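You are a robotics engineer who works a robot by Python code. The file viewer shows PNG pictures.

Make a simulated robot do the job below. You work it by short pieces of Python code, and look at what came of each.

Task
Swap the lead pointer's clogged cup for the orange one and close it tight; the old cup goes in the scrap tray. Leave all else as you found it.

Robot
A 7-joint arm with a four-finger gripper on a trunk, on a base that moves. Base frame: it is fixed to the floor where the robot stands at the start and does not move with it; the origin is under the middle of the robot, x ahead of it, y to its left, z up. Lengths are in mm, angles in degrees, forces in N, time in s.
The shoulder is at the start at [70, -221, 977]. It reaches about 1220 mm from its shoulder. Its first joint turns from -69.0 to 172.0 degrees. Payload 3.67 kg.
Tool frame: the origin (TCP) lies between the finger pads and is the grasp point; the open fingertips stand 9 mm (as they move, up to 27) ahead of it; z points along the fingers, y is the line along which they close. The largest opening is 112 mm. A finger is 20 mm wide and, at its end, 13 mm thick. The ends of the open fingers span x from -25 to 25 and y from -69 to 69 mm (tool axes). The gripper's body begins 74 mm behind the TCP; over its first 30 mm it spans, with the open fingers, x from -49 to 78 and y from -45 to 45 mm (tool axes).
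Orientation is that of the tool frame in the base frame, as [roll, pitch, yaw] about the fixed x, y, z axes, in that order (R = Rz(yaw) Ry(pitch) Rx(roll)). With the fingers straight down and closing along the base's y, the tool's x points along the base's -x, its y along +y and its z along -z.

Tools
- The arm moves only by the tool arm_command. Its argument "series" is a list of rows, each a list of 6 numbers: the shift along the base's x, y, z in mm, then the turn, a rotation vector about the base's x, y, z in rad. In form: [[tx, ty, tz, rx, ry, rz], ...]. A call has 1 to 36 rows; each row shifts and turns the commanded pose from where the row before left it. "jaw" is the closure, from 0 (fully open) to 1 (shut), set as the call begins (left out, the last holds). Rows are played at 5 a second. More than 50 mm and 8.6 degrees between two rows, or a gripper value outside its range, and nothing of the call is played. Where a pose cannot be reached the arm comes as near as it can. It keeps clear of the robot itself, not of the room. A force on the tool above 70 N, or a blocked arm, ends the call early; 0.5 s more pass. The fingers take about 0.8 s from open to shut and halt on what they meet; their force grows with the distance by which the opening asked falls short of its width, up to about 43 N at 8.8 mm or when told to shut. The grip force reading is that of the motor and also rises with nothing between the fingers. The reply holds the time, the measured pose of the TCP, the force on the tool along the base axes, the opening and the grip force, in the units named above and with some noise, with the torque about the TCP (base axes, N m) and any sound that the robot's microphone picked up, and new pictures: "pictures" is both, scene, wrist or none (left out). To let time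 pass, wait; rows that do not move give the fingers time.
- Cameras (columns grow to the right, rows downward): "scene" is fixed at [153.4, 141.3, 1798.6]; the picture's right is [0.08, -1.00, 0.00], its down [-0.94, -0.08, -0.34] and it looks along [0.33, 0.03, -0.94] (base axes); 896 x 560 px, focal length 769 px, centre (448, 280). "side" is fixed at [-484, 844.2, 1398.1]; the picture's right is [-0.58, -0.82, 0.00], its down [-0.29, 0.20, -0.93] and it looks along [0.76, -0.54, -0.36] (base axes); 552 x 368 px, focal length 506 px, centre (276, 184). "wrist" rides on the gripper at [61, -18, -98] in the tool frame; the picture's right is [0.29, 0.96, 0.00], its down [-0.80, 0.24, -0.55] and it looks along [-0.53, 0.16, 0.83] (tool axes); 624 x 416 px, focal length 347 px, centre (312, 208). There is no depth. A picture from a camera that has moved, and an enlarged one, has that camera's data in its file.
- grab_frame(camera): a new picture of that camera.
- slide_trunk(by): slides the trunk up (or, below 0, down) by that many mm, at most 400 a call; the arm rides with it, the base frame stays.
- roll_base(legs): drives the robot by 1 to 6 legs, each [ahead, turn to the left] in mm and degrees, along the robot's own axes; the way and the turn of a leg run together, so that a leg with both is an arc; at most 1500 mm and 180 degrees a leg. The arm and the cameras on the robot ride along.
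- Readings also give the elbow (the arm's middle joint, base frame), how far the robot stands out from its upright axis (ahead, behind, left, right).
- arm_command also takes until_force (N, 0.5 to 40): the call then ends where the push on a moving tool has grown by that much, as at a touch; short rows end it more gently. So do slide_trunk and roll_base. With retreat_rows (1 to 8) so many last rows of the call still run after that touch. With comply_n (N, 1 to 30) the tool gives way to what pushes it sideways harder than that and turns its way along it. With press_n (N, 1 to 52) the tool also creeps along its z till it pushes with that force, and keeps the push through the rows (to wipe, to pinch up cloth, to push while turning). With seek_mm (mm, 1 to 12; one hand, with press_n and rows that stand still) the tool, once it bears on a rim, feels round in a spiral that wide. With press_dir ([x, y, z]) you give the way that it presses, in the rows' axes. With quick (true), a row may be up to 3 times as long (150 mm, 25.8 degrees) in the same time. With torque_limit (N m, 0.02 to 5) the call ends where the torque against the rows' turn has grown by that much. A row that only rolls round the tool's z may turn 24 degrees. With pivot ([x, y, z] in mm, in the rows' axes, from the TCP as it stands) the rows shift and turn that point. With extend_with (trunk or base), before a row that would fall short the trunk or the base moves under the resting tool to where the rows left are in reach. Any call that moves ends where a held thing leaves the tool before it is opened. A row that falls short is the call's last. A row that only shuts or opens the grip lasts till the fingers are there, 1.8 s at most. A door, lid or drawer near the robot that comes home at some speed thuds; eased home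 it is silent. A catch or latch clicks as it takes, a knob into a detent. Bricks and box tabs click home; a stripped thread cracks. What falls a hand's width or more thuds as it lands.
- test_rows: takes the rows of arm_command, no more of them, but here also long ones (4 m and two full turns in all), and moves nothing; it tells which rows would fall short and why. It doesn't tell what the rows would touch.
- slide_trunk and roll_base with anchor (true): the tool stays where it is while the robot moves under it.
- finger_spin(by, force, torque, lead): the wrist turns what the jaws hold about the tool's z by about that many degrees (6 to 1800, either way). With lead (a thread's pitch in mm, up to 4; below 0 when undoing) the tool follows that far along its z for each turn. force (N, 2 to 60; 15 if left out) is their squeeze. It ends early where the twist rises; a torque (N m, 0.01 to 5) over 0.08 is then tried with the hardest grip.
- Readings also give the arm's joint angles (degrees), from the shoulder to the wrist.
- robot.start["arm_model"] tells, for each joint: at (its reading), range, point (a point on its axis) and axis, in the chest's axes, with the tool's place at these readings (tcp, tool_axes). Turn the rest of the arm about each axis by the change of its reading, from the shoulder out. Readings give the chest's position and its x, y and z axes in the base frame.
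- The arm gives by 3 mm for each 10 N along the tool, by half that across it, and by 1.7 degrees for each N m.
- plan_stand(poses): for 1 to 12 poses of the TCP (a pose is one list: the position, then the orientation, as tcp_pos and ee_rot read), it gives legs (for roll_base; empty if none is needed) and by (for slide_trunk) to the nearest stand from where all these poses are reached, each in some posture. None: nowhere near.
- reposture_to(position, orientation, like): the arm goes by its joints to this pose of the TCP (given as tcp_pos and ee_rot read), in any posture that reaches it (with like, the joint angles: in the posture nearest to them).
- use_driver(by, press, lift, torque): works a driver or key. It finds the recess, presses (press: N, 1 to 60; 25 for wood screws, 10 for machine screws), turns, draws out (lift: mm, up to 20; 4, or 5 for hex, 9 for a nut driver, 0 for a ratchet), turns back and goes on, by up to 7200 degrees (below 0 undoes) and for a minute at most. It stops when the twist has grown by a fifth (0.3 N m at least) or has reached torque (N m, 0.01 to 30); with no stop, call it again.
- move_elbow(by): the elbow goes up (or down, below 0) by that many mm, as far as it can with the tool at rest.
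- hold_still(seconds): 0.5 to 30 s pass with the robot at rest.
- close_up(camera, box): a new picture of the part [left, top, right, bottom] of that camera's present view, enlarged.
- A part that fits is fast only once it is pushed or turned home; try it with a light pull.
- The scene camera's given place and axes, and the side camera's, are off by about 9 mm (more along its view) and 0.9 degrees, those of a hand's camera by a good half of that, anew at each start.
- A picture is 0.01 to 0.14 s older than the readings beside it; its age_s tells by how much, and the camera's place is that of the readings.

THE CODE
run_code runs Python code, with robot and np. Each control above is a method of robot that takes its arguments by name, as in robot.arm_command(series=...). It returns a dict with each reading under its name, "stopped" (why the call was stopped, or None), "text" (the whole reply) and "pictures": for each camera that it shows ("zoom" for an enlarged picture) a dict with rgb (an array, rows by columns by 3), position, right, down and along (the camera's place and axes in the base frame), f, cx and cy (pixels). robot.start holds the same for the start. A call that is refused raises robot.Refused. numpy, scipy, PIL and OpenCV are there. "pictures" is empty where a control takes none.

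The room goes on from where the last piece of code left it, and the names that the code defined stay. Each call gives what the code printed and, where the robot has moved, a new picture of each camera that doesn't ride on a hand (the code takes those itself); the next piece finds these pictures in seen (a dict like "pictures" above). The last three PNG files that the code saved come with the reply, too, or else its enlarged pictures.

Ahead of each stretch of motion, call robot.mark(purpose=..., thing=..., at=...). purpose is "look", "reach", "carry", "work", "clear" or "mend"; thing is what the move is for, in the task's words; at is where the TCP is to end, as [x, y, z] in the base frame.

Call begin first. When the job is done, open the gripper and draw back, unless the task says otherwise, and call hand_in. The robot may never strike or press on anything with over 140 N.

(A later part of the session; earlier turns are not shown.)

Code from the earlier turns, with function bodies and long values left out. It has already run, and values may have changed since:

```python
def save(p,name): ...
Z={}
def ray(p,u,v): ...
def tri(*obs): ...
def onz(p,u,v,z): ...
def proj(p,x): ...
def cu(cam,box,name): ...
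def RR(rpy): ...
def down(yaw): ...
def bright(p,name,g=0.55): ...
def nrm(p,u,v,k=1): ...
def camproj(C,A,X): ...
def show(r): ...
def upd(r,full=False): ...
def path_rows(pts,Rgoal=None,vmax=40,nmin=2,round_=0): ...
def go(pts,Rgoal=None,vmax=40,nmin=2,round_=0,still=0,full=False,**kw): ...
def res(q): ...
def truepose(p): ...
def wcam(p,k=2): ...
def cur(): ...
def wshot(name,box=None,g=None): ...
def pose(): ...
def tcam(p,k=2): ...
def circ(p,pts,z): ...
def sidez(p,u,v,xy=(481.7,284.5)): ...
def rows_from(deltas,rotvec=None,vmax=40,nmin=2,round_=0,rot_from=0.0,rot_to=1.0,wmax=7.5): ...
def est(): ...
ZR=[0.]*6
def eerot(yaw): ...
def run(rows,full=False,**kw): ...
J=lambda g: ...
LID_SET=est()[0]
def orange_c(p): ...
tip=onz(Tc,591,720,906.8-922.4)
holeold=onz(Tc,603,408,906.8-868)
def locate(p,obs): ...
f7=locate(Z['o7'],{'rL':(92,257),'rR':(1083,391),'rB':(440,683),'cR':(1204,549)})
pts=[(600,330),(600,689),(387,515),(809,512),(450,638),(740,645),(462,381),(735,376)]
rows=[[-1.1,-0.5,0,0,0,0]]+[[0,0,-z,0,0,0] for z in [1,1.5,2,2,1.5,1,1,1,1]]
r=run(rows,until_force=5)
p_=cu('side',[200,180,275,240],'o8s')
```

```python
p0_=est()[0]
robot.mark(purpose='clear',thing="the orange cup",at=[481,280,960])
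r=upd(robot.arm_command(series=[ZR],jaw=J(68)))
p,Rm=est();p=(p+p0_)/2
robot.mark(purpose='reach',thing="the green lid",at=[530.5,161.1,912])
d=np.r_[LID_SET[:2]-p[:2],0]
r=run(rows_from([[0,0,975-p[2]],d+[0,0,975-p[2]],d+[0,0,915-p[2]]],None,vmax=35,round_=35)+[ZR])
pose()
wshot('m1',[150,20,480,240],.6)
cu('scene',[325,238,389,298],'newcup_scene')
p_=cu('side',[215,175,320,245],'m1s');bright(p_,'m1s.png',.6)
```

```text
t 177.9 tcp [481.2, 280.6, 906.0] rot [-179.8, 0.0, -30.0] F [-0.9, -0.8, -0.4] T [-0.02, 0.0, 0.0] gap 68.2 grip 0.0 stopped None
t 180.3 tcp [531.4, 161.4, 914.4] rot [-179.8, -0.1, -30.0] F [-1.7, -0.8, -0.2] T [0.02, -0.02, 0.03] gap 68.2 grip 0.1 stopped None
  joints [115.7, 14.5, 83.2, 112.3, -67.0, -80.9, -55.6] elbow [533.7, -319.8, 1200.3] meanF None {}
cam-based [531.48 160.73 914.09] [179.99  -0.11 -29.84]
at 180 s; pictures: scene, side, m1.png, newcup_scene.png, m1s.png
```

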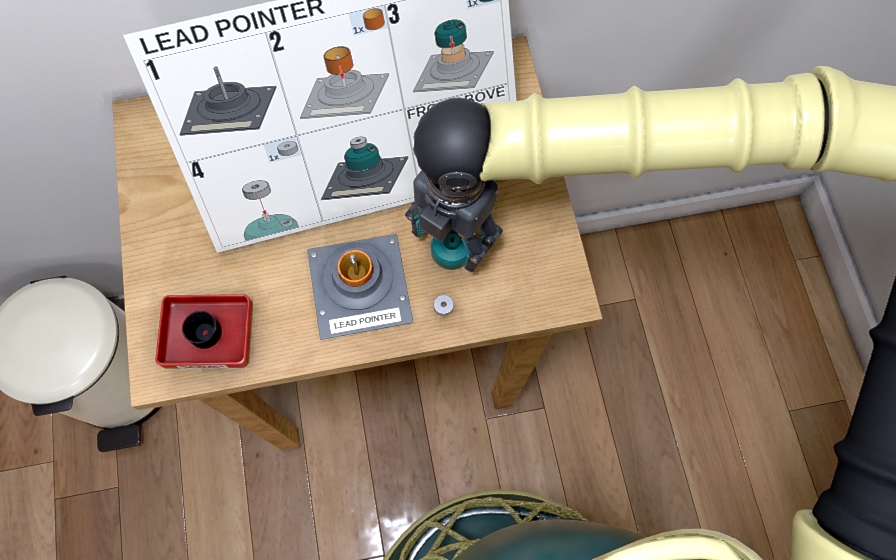

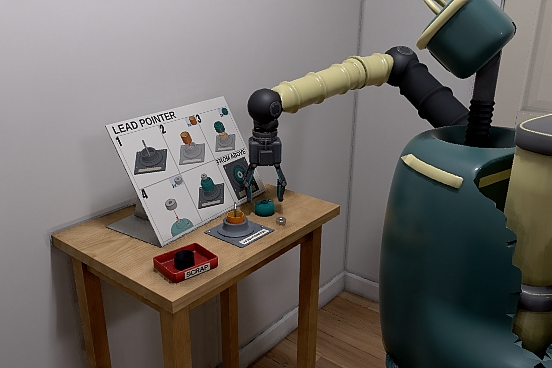

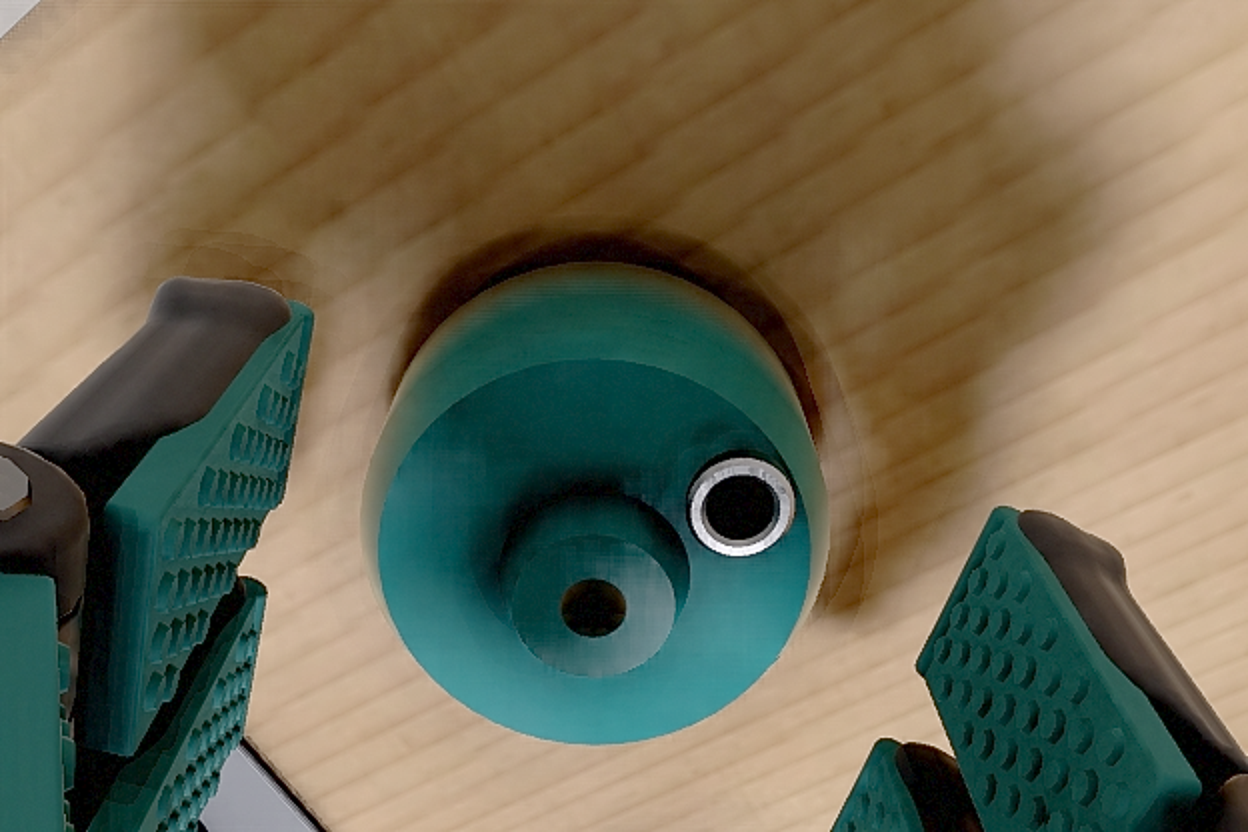

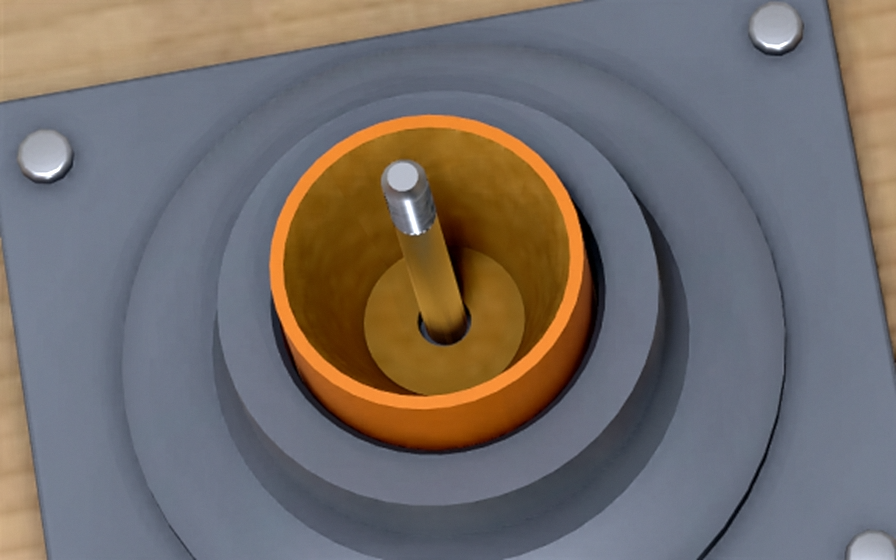

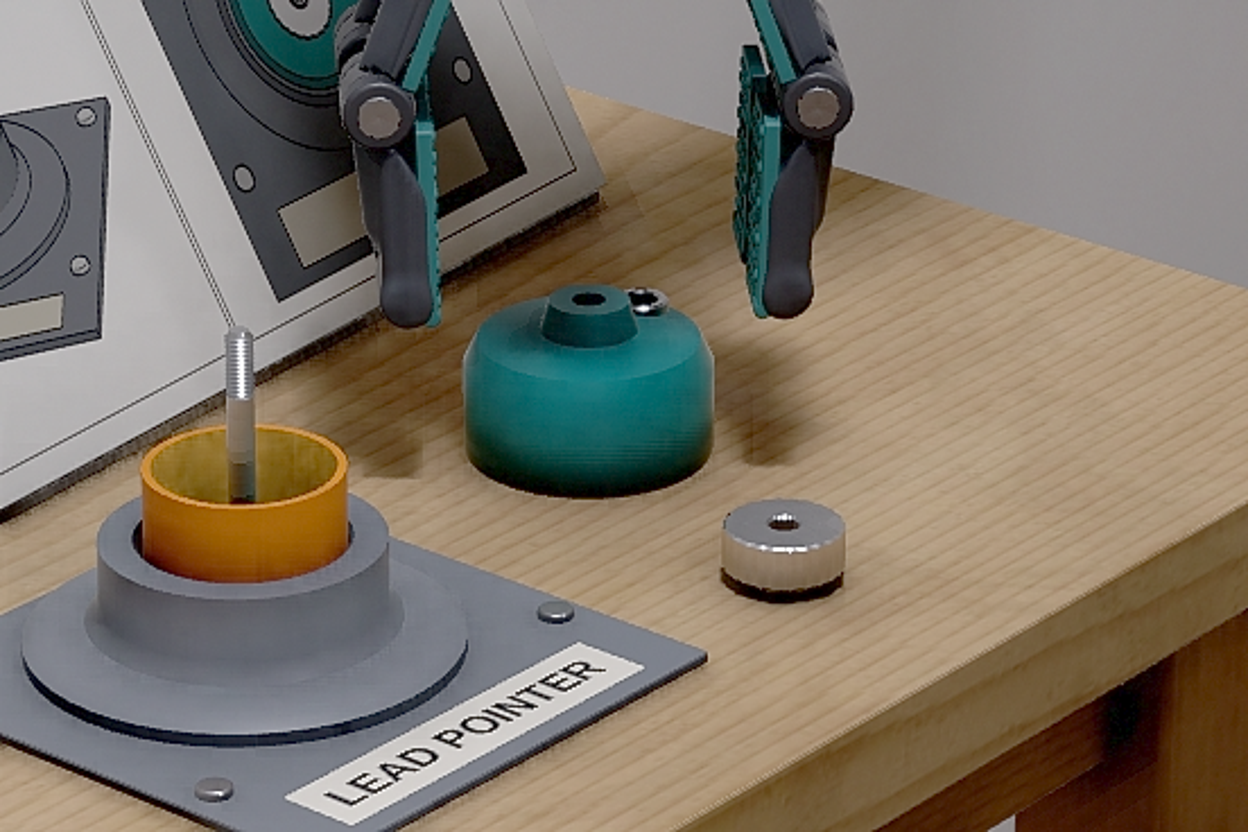

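```python
p,Rm=est()
h=onz(tcam(Z['m1']),594,608,p[2]-884.2);print(h, onz(tcam(Z['l6']),591,658,-6))
d=Rm.apply([h[0]+0.6,h[1]+0.2,0]);print(d)
robot.mark(purpose='reach',thing="the green lid",at=[530.5,161.1,878.5])
r=run(rows_from([[d[0],d[1],878.5-p[2]]],None,vmax=14))
wshot('m2',[150,60,480,280],.6)
r=upd(robot.arm_command(series=[ZR]*4,jaw=J(49.5)));print(r.get('mean force'))
wshot('m3',[150,60,480,280],.6)
p,Rm=est();print(p)
if 53<r['finger_gap']<55.5:
    robot.mark(purpose='carry',thing="the green lid",at=[481.8,280,960])
    d=np.r_[np.array([482.0,280.0])-p[:2],0]
    r=run(rows_from([[0,0,975-p[2]],d+[0,0,975-p[2]],d+[0,0,960-p[2]]],None,vmax=32,round_=45)+[ZR,ZR])
    pose()
    wshot('m4',[150,20,480,240],.6)
    p_=cu('side',[210,182,262,217],'m4s');bright(p_,'m4s.png',.6)
```

```text
[-1.87 -0.07 30.05] [-1.76 -0.68 -6.  ]
[-1.16  0.51 -0.  ]
t 181.4 tcp [530.2, 161.2, 878.6] rot [-179.8, 0.0, -30.0] F [-0.3, 0.7, -0.7] T [0.01, 0.03, 0.01] gap 68.2 grip 0.1 stopped None
  joints [114.1, 14.1, 81.0, 113.6, -69.6, -78.5, -54.4] elbow [543.5, -314.7, 1182.8] meanF None {}
t 182.5 tcp [529.7, 160.9, 878.6] rot [-179.8, -0.1, -30.1] F [-0.1, 0.3, 0.5] T [0.01, 0.0, 0.01] gap 53.8 grip 18.1 stopped None
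[-0.02, 0.13, -0.06]
[529.84 160.8  878.15]
t 185.3 tcp [481.0, 280.4, 959.5] rot [-179.9, -0.1, -30.1] F [-0.4, -0.5, -1.6] T [-0.01, 0.03, 0.0] gap 53.8 grip 18.6 stopped None
  joints [119.5, 1.3, 87.1, 103.2, -61.6, -81.7, -51.0] elbow [527.6, -194.4, 1230.8] meanF [0.07, 0.02, -0.9] {}
cam-based [481.31 279.82 960.86] [-179.96   -0.02  -29.88]
at 185 s; pictures: scene, side, m3.png, m4.png, m4s.png
```

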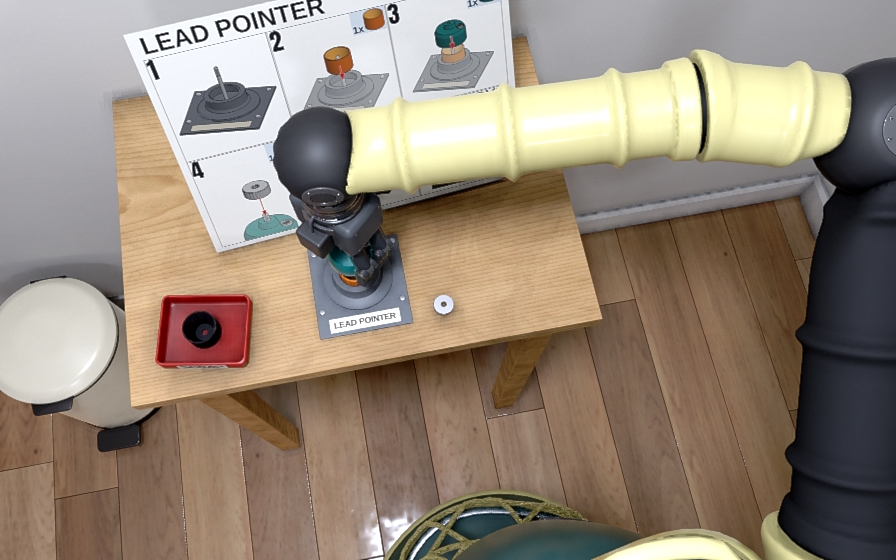

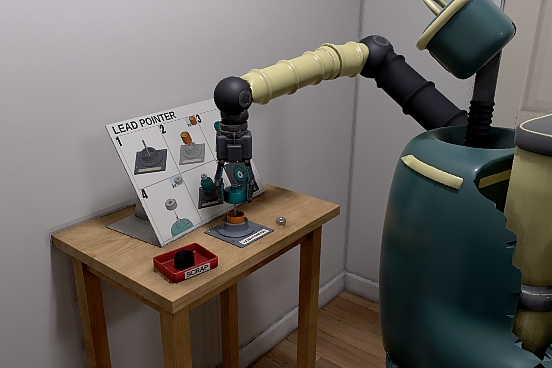

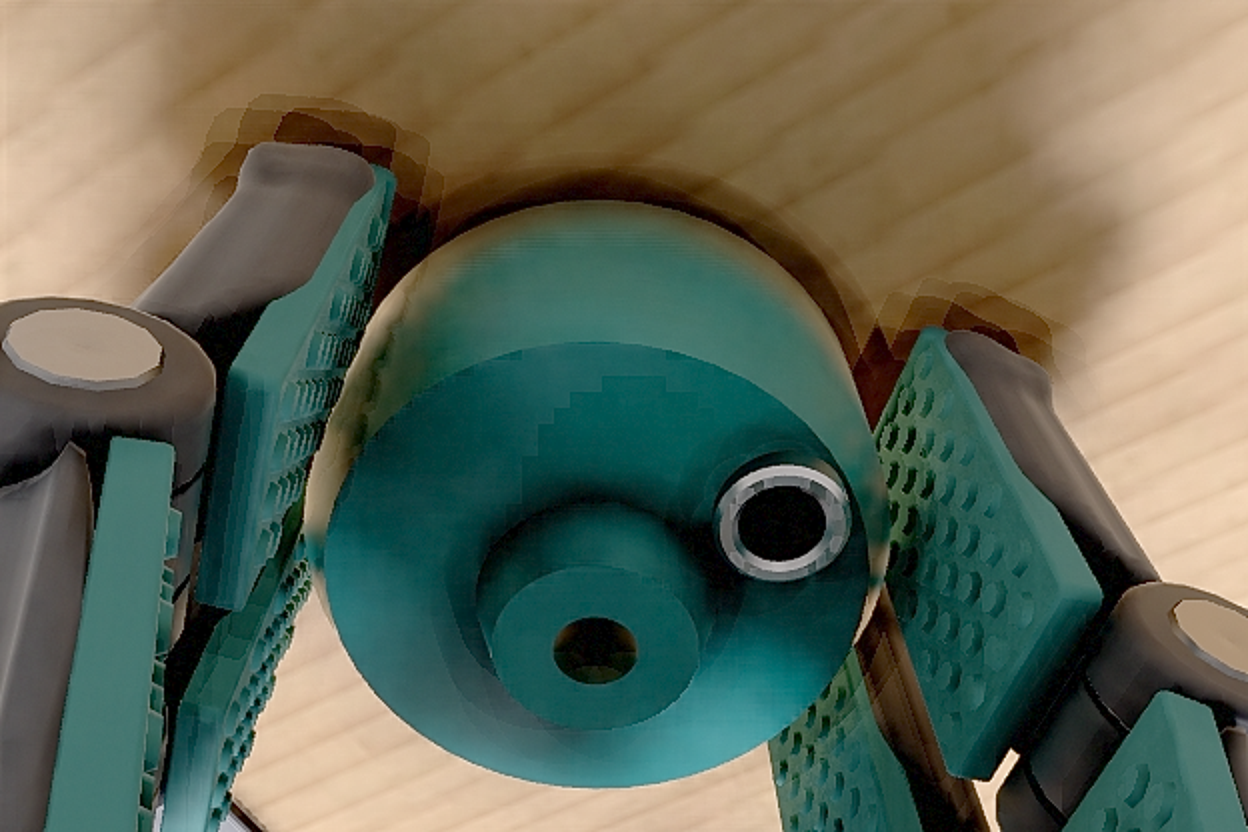

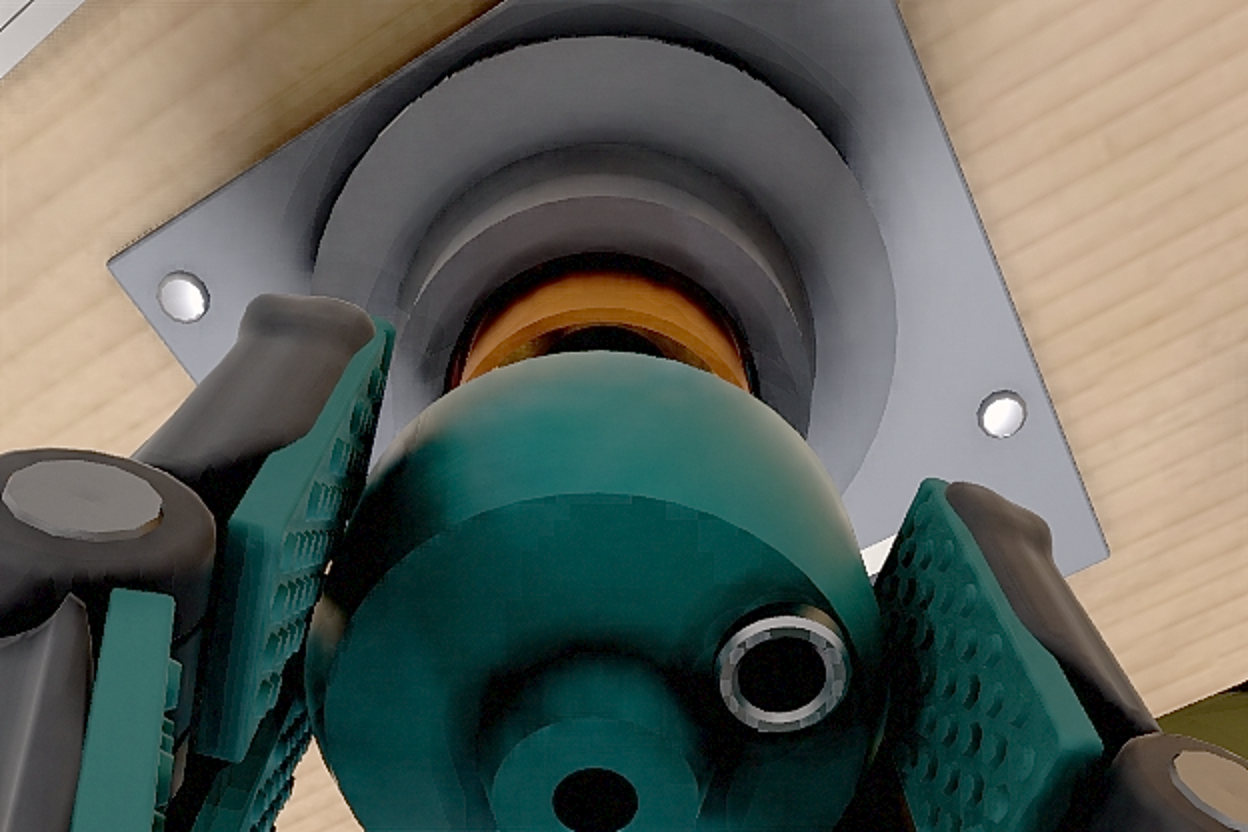

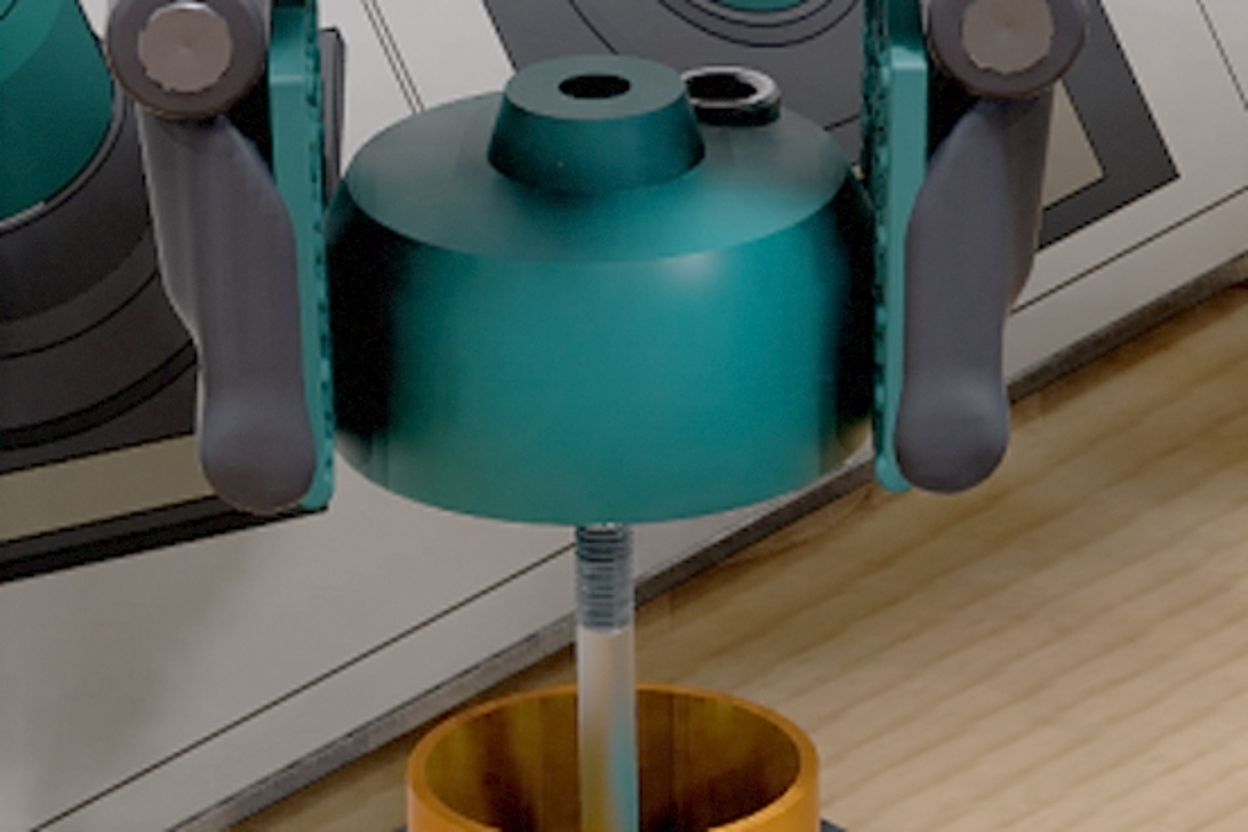

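```python
f6=locate(Z['o6'],{'rL':(195,133),'rR':(998,249),'cR':(1103,389)});print('o6 tip',f6(tip),'seen',onz(tcam(Z['o6z']),628,383,f6(tip)[2]),'hole',onz(tcam(Z['o6z']),617,449,38.5))
f8=locate(Z['o8'],{'rL':(57,274),'rR':(1106,416),'rB':(429,718),'cR':(1230,580)});print('o8 tip',f8(tip),'seen',onz(tcam(Z['o8']),589,726,f8(tip)[2]))
fm=locate(Z['m4'],{'rL':(184,296),'rR':(1002,413),'cR':(1109,553)});print('m4 tip',fm(tip))
print('lid hole',onz(tcam(Z['m3']),595,651,-5.8))
```

```text
fit [-0.62  1.42 59.59 -0.43] res 2.021627148236803
o6 tip [-1.27  0.4  43.99] seen [-0.44  0.68 43.99] hole [-0.55  0.2  38.5 ]
fit [ 0.17 -0.64 -0.85 -0.21] res 1.4395727068462065
o8 tip [ -0.46  -1.68 -16.45] seen [ -0.58  -1.26 -16.45]
fit [-1.03  0.96 54.72 -0.5 ] res 2.6480057898645555
m4 tip [-1.68 -0.06 39.12]
lid hole [-1.04 -0.52 -5.8 ]
at 185 s; pictures: none, as the robot has not moved
```

```python
robot.mark(purpose='carry',thing="the green lid",at=[481.7,280,907])
rows=[[-0.15,0.05,-4,0,0,0]]+[[0,0,-z,0,0,0] for z in [5,5,5,4,3,3,3,3,3,3,3,3,2,2,1,1,1,1,1,1]]
r=run(rows,until_force=4)
pose()
wshot('m5',[150,60,480,280],.6)
p_=cu('side',[200,180,275,240],'m5s');bright(p_,'m5s.png',.6)
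```

```text
t 190.1 tcp [481.8, 279.5, 904.7] rot [-179.8, -0.1, -30.1] F [-0.9, -0.4, 0.3] T [0.02, 0.01, 0.03] gap 53.8 grip 18.2 stopped stopped in row 21: the force on the tool changed by as much as was asked; the commanded pose now lies on the row's line, as far along as the tool got
  joints [117.0, 0.7, 84.1, 105.3, -65.2, -78.2, -49.4] elbow [535.7, -190.3, 1206.9] meanF None {}
cam-based [482.03 280.99 907.03] [-179.99   -0.06  -29.82]
at 190 s; pictures: scene, side, m5.png, m5s.png
```

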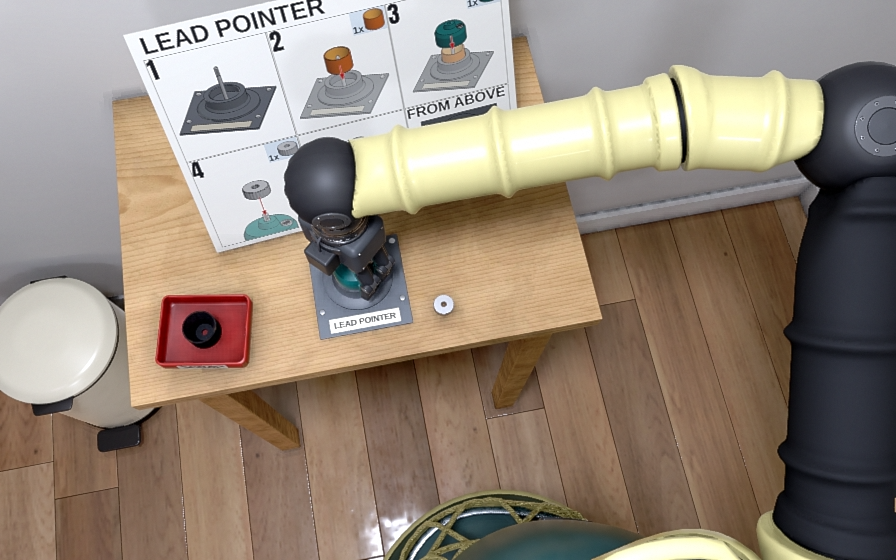

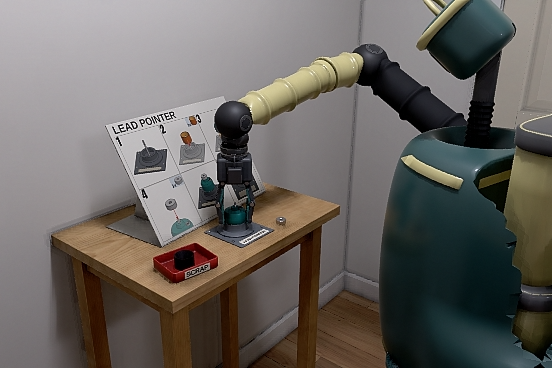

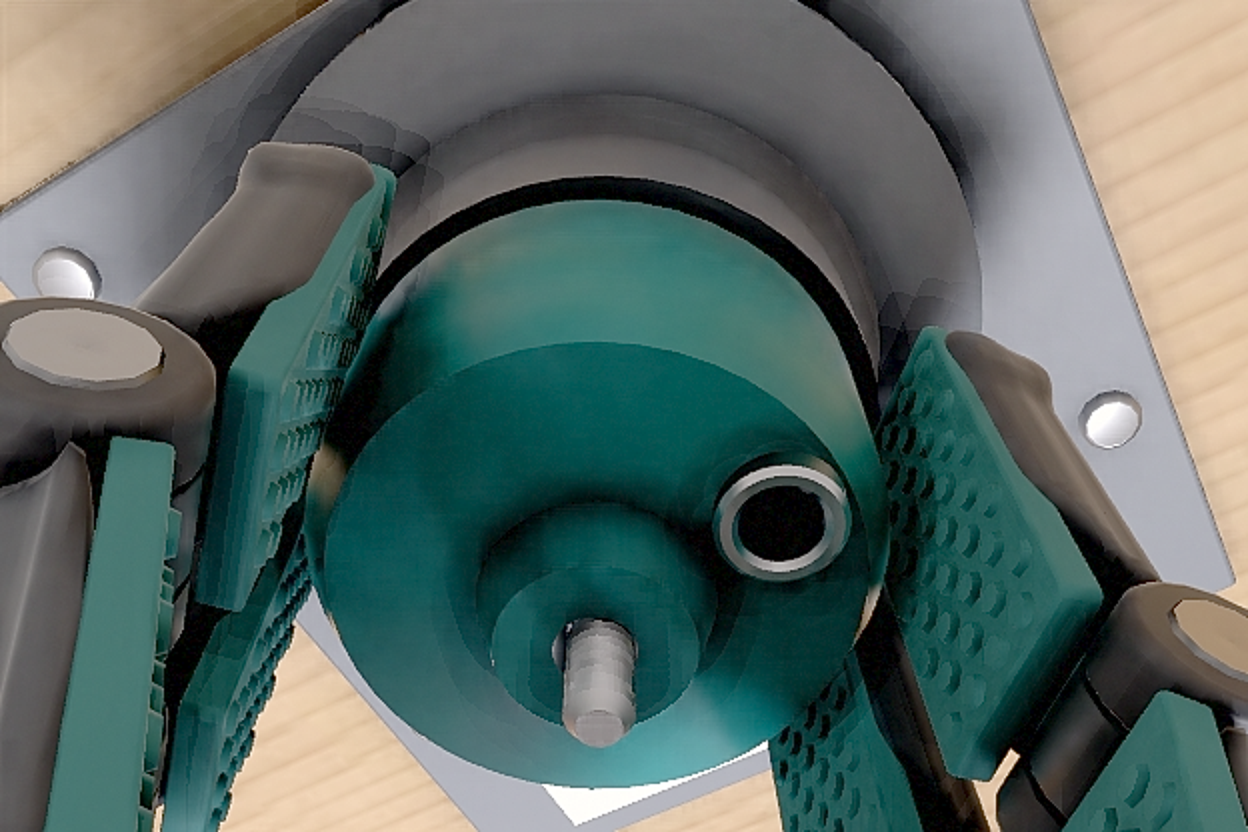

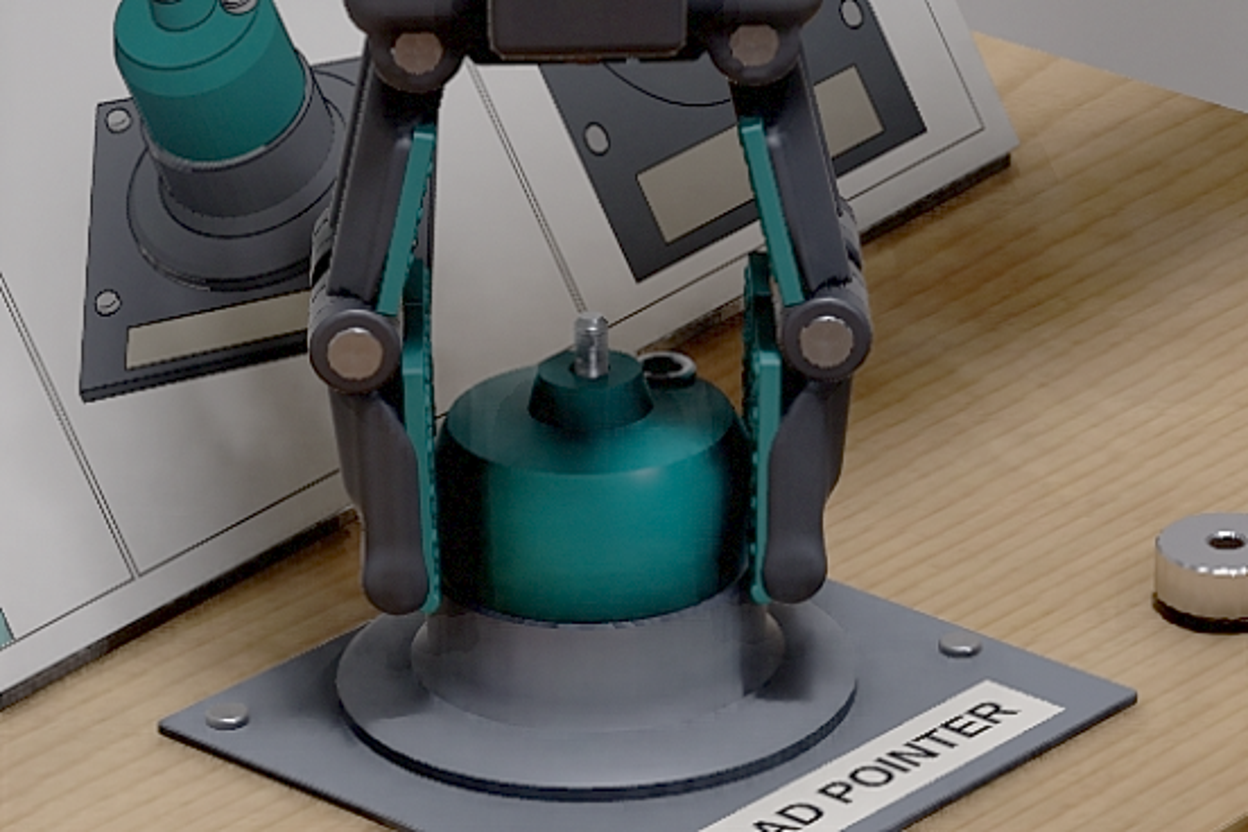

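```python
p0_=est()[0]
robot.mark(purpose='clear',thing="the green lid",at=[482,280,960])
r=upd(robot.arm_command(series=[ZR],jaw=J(66)))
p,Rm=est();p=(p+p0_)/2;print(p)
robot.mark(purpose='reach',thing="the thumb nut",at=[451.4,164.8,905])
d=np.r_[np.array([451.4,164.8])-p[:2],0]
r=run(rows_from([[0,0,972-p[2]],d+[0,0,972-p[2]],d+[0,0,905-p[2]]],None,vmax=35,round_=35)+[ZR])
pose()
wshot('q1',[190,60,430,260],.6)
p_=cu('side',[214,196,259,226],'q1s');bright(p_,'q1s.png',.6)
```

```text
t 190.7 tcp [482.0, 279.4, 904.5] rot [-179.8, -0.1, -30.1] F [-0.2, -0.2, 0.9] T [-0.01, -0.02, 0.0] gap 66.2 grip 0.0 stopped None
[482.01 280.17 905.77]
t 193.1 tcp [451.0, 164.4, 905.6] rot [-179.8, -0.1, -30.1] F [0.9, 0.1, 0.7] T [0.0, -0.04, 0.0] gap 66.2 grip 0.0 stopped None
  joints [118.4, 12.9, 84.1, 120.3, -65.5, -77.2, -46.9] elbow [525.4, -302.0, 1218.2] meanF None {}
cam-based [451.41 165.3  906.43] [-179.86   -0.03  -29.91]
at 193 s; pictures: scene, side, q1.png, q1s.png
```

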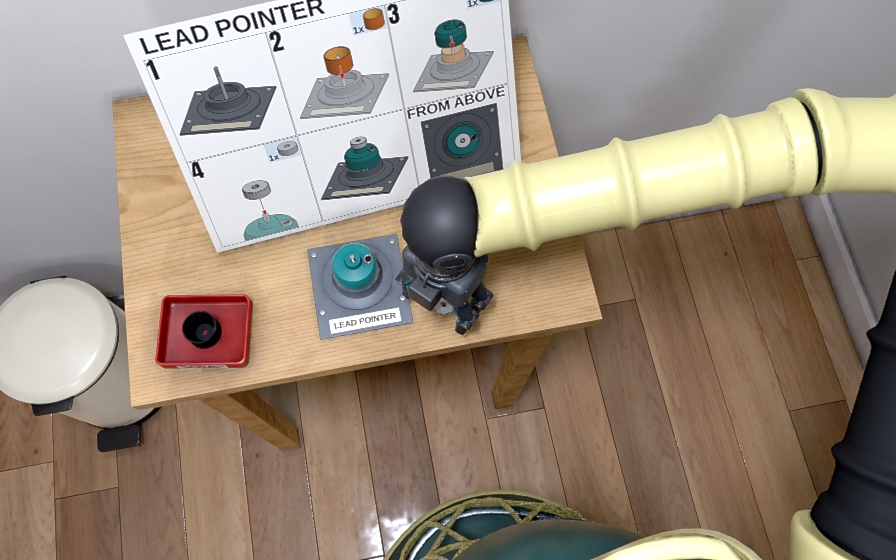

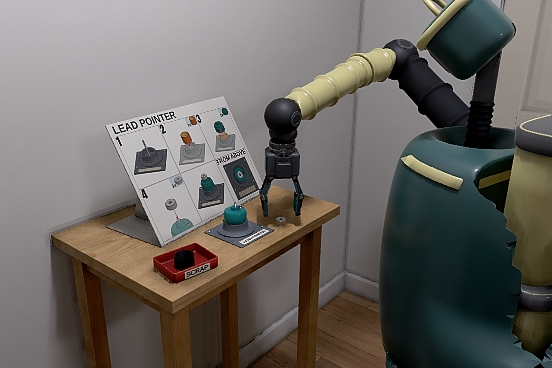

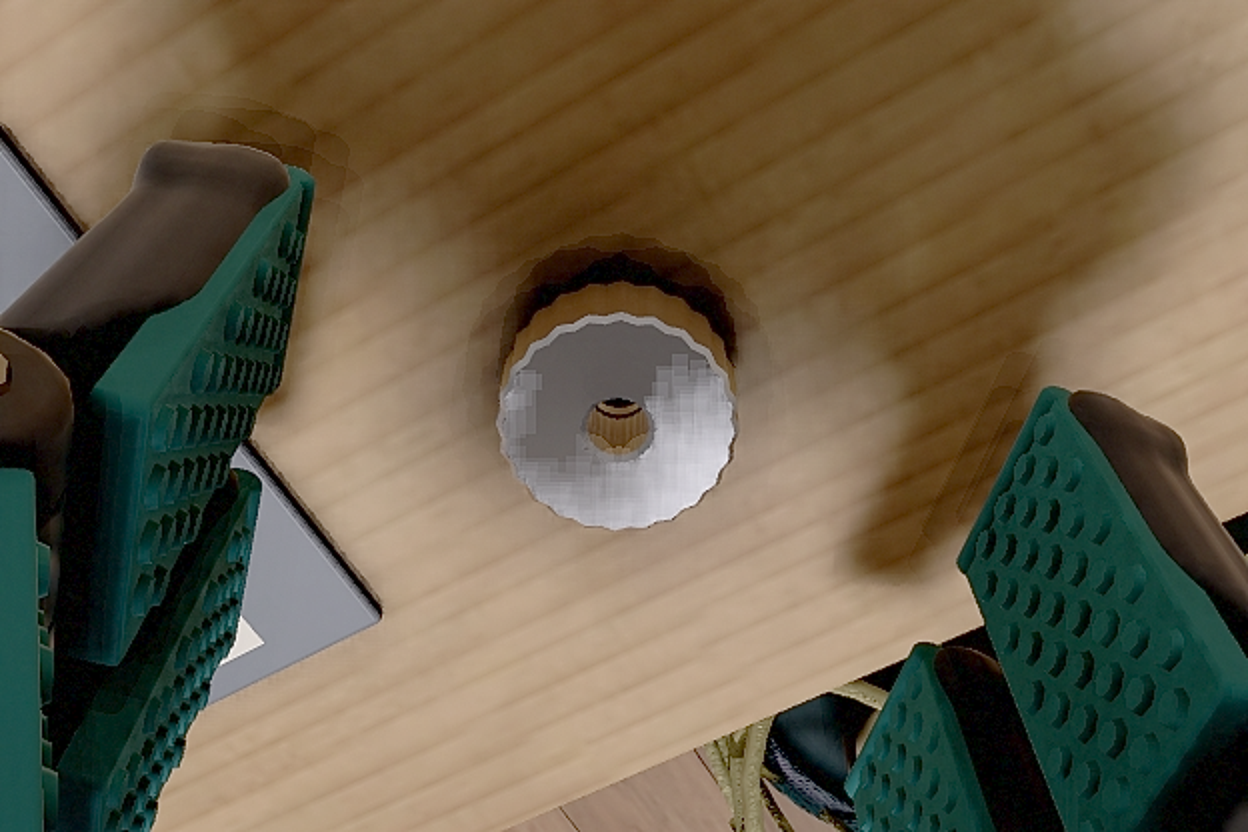

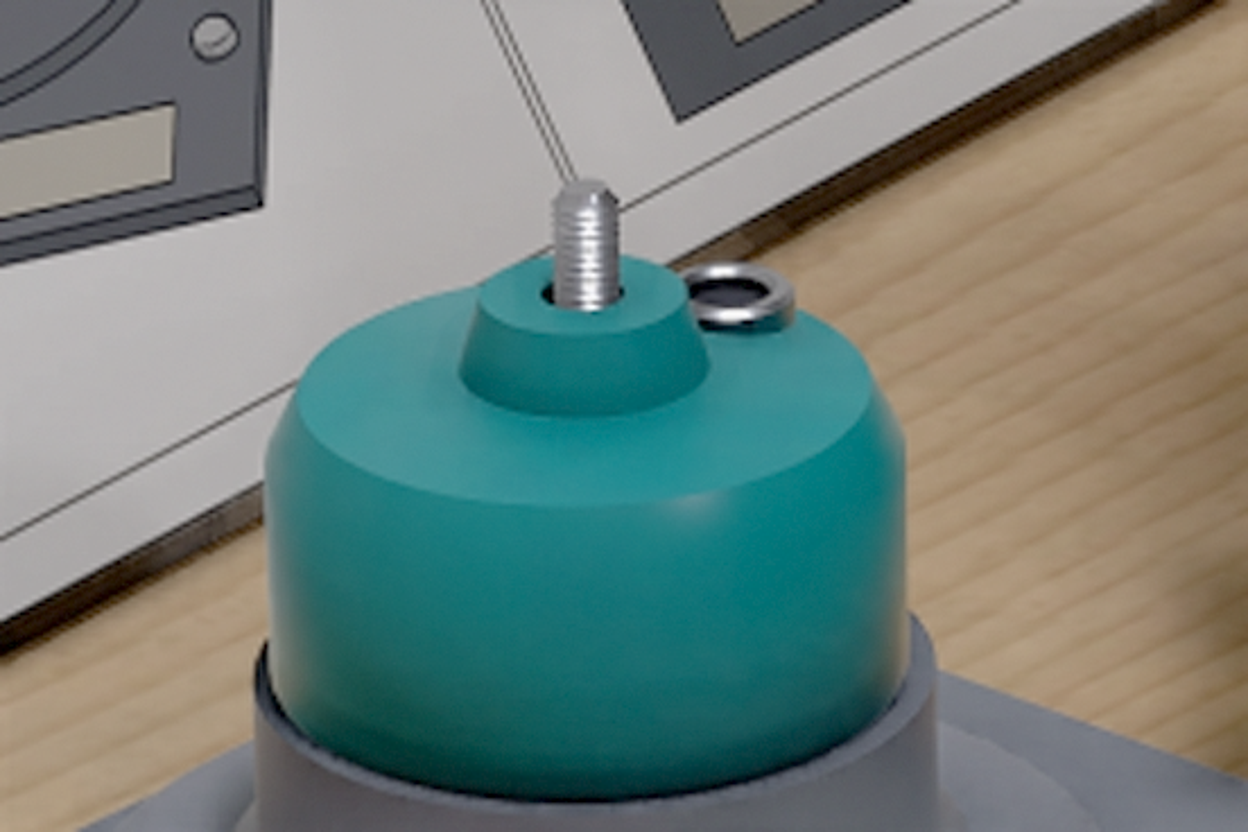

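```python
p,Rm=est()
h=onz(tcam(Z['q1']),618,426,p[2]-861.3);print(h)
d=Rm.apply([h[0]+0.2,h[1]-0.2,0]);print(d)
robot.mark(purpose='reach',thing="the thumb nut",at=[451.4,165,881])
r=run(rows_from([[d[0],d[1],881-p[2]]],None,vmax=10),jaw=J(38))
wshot('q2',[190,60,430,260],.6)
r=upd(robot.arm_command(series=[ZR]*4,jaw=J(18.5)));print(r.get('mean force'))
wshot('q3',[190,60,430,260],.6)
p,Rm=est();print(p)
if 22<r['finger_gap']<24.5:
    robot.mark(purpose='carry',thing="the thumb nut",at=[481.7,280,960])
    d=np.r_[np.array([481.7,280.0])-p[:2],0]
    r=run(rows_from([[0,0,977-p[2]],d+[0,0,977-p[2]],d+[0,0,960-p[2]]],None,vmax=32,round_=45)+[ZR,ZR])
    pose()
    wshot('q4',[150,20,480,240],.6)
    p_=cu('side',[218,186,254,210],'q4s');bright(p_,'q4s.png',.6)
```

```text
[-0.58  0.38 44.71]
[-0.42  0.04 -0.  ]
t 194.2 tcp [450.7, 164.3, 878.9] rot [-179.8, -0.1, -30.0] F [0.1, -0.4, -0.6] T [0.0, 0.02, 0.01] gap 38.5 grip 0.0 stopped None
  joints [116.9, 12.5, 82.3, 121.3, -68.0, -75.5, -45.9] elbow [533.4, -299.3, 1208.8] meanF None {}
t 195.6 tcp [450.9, 164.6, 879.0] rot [-179.8, -0.1, -30.0] F [0.0, 0.1, 0.0] T [0.03, -0.02, 0.03] gap 23.4 grip 16.8 stopped None
[-0.07, -0.29, -0.03]
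[451.11 164.83 879.38]
t 198.2 tcp [482.3, 280.3, 959.7] rot [-179.8, -0.1, -30.0] F [0.8, 0.8, 0.4] T [-0.01, -0.01, 0.01] gap 23.4 grip 16.7 stopped None
  joints [119.9, 1.4, 86.9, 103.1, -61.3, -81.5, -51.3] elbow [521.4, -197.8, 1233.3] meanF [-0.24, 0.13, -0.28] {}
cam-based [482.7  280.65 960.87] [-179.87   -0.09  -29.93]
at 198 s; pictures: scene, side, q3.png, q4.png, q4s.png
```

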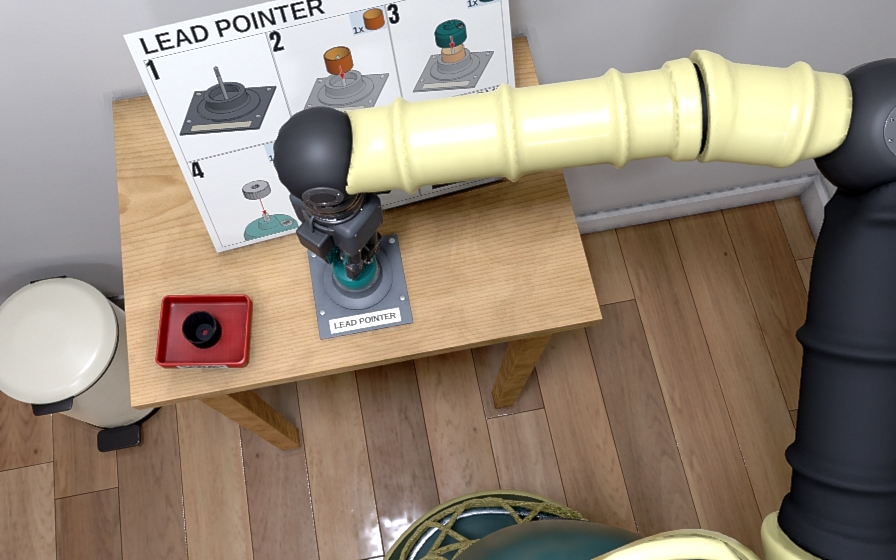

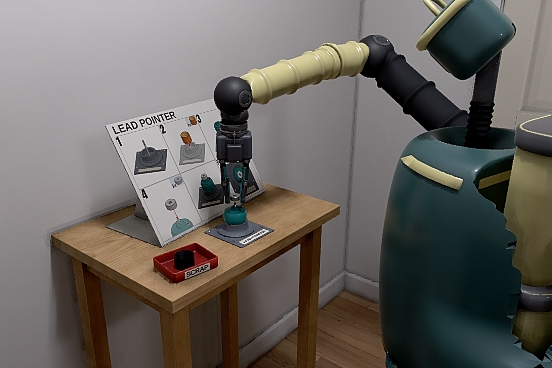

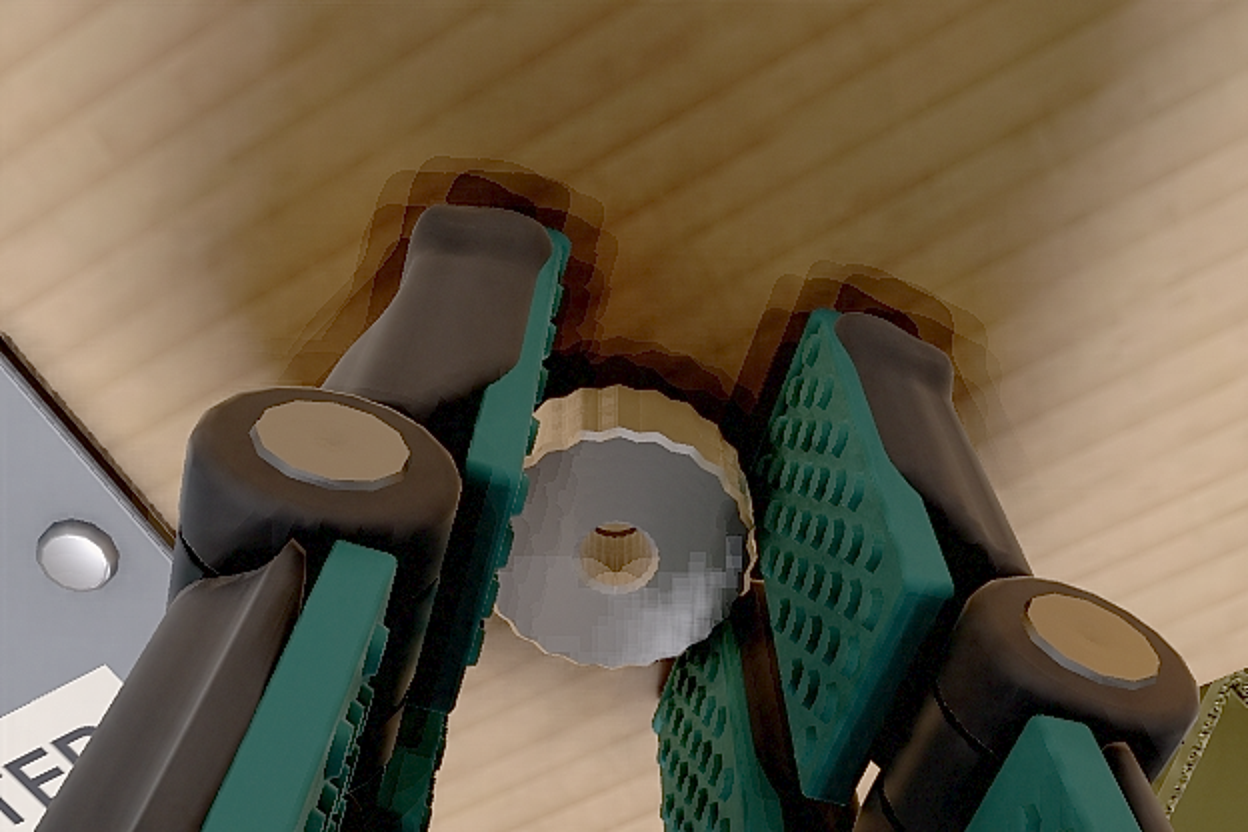

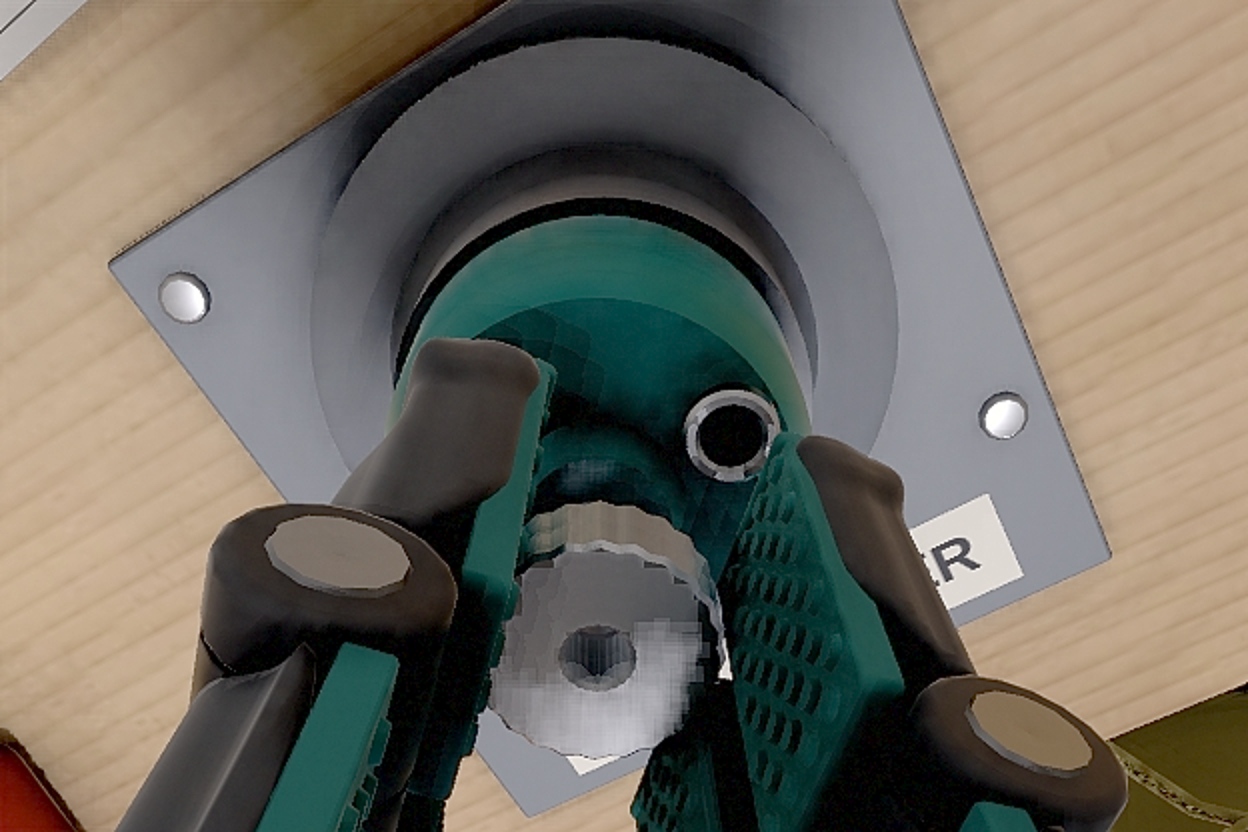

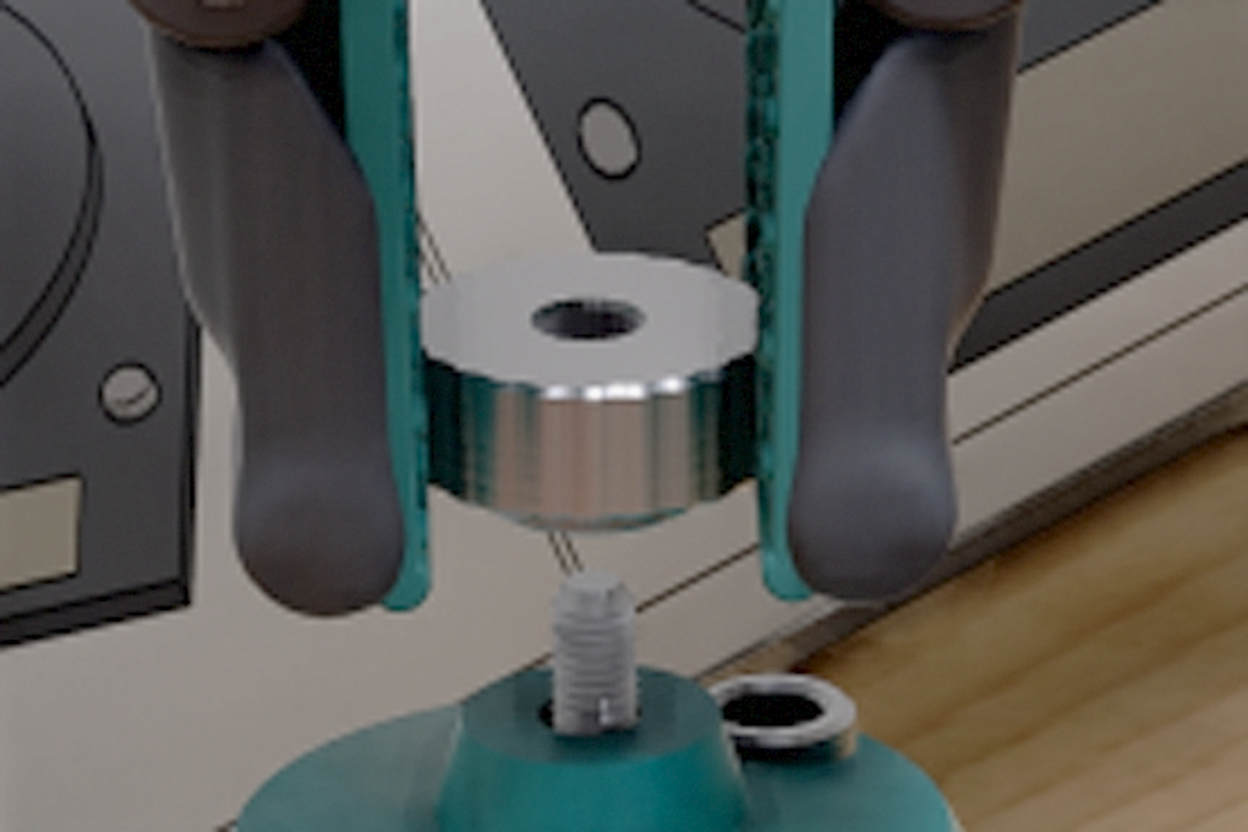

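```python
robot.mark(purpose='carry',thing="the thumb nut",at=[481.8,280.2,949])
rows=[[-0.4,0.15,-2.5,0,0,0]]+[[0,0,-z,0,0,0] for z in [2.5,1.5,1,1,1,1,1,1,1,1,1]]
r=run(rows,until_force=3)
pose()
r=robot.hold_still(seconds=0.5);print(r['mean force'],r['ft_torque'])
wshot('q5',[190,60,430,260],.6)
p_=cu('side',[218,186,254,210],'q5s');bright(p_,'q5s.png',.6)
```

```text
t 199.9 tcp [481.5, 280.7, 952.4] rot [-179.8, -0.1, -30.0] F [0.1, -0.3, -0.1] T [0.01, -0.01, 0.04] gap 23.4 grip 16.9 stopped stopped in row 6: the force on the tool changed by as much as was asked; the commanded pose now lies on the row's line, as far along as the tool got
  joints [119.7, 1.2, 86.5, 103.5, -61.6, -80.9, -51.0] elbow [521.8, -195.6, 1233.6] meanF None {}
cam-based [480.89 280.22 952.47] [-179.93    0.09  -29.94]
[0.13, -0.29, -0.1] [0.02, 0.04, -0.04]
at 200 s; pictures: scene, side, q5.png, q5s.png
```

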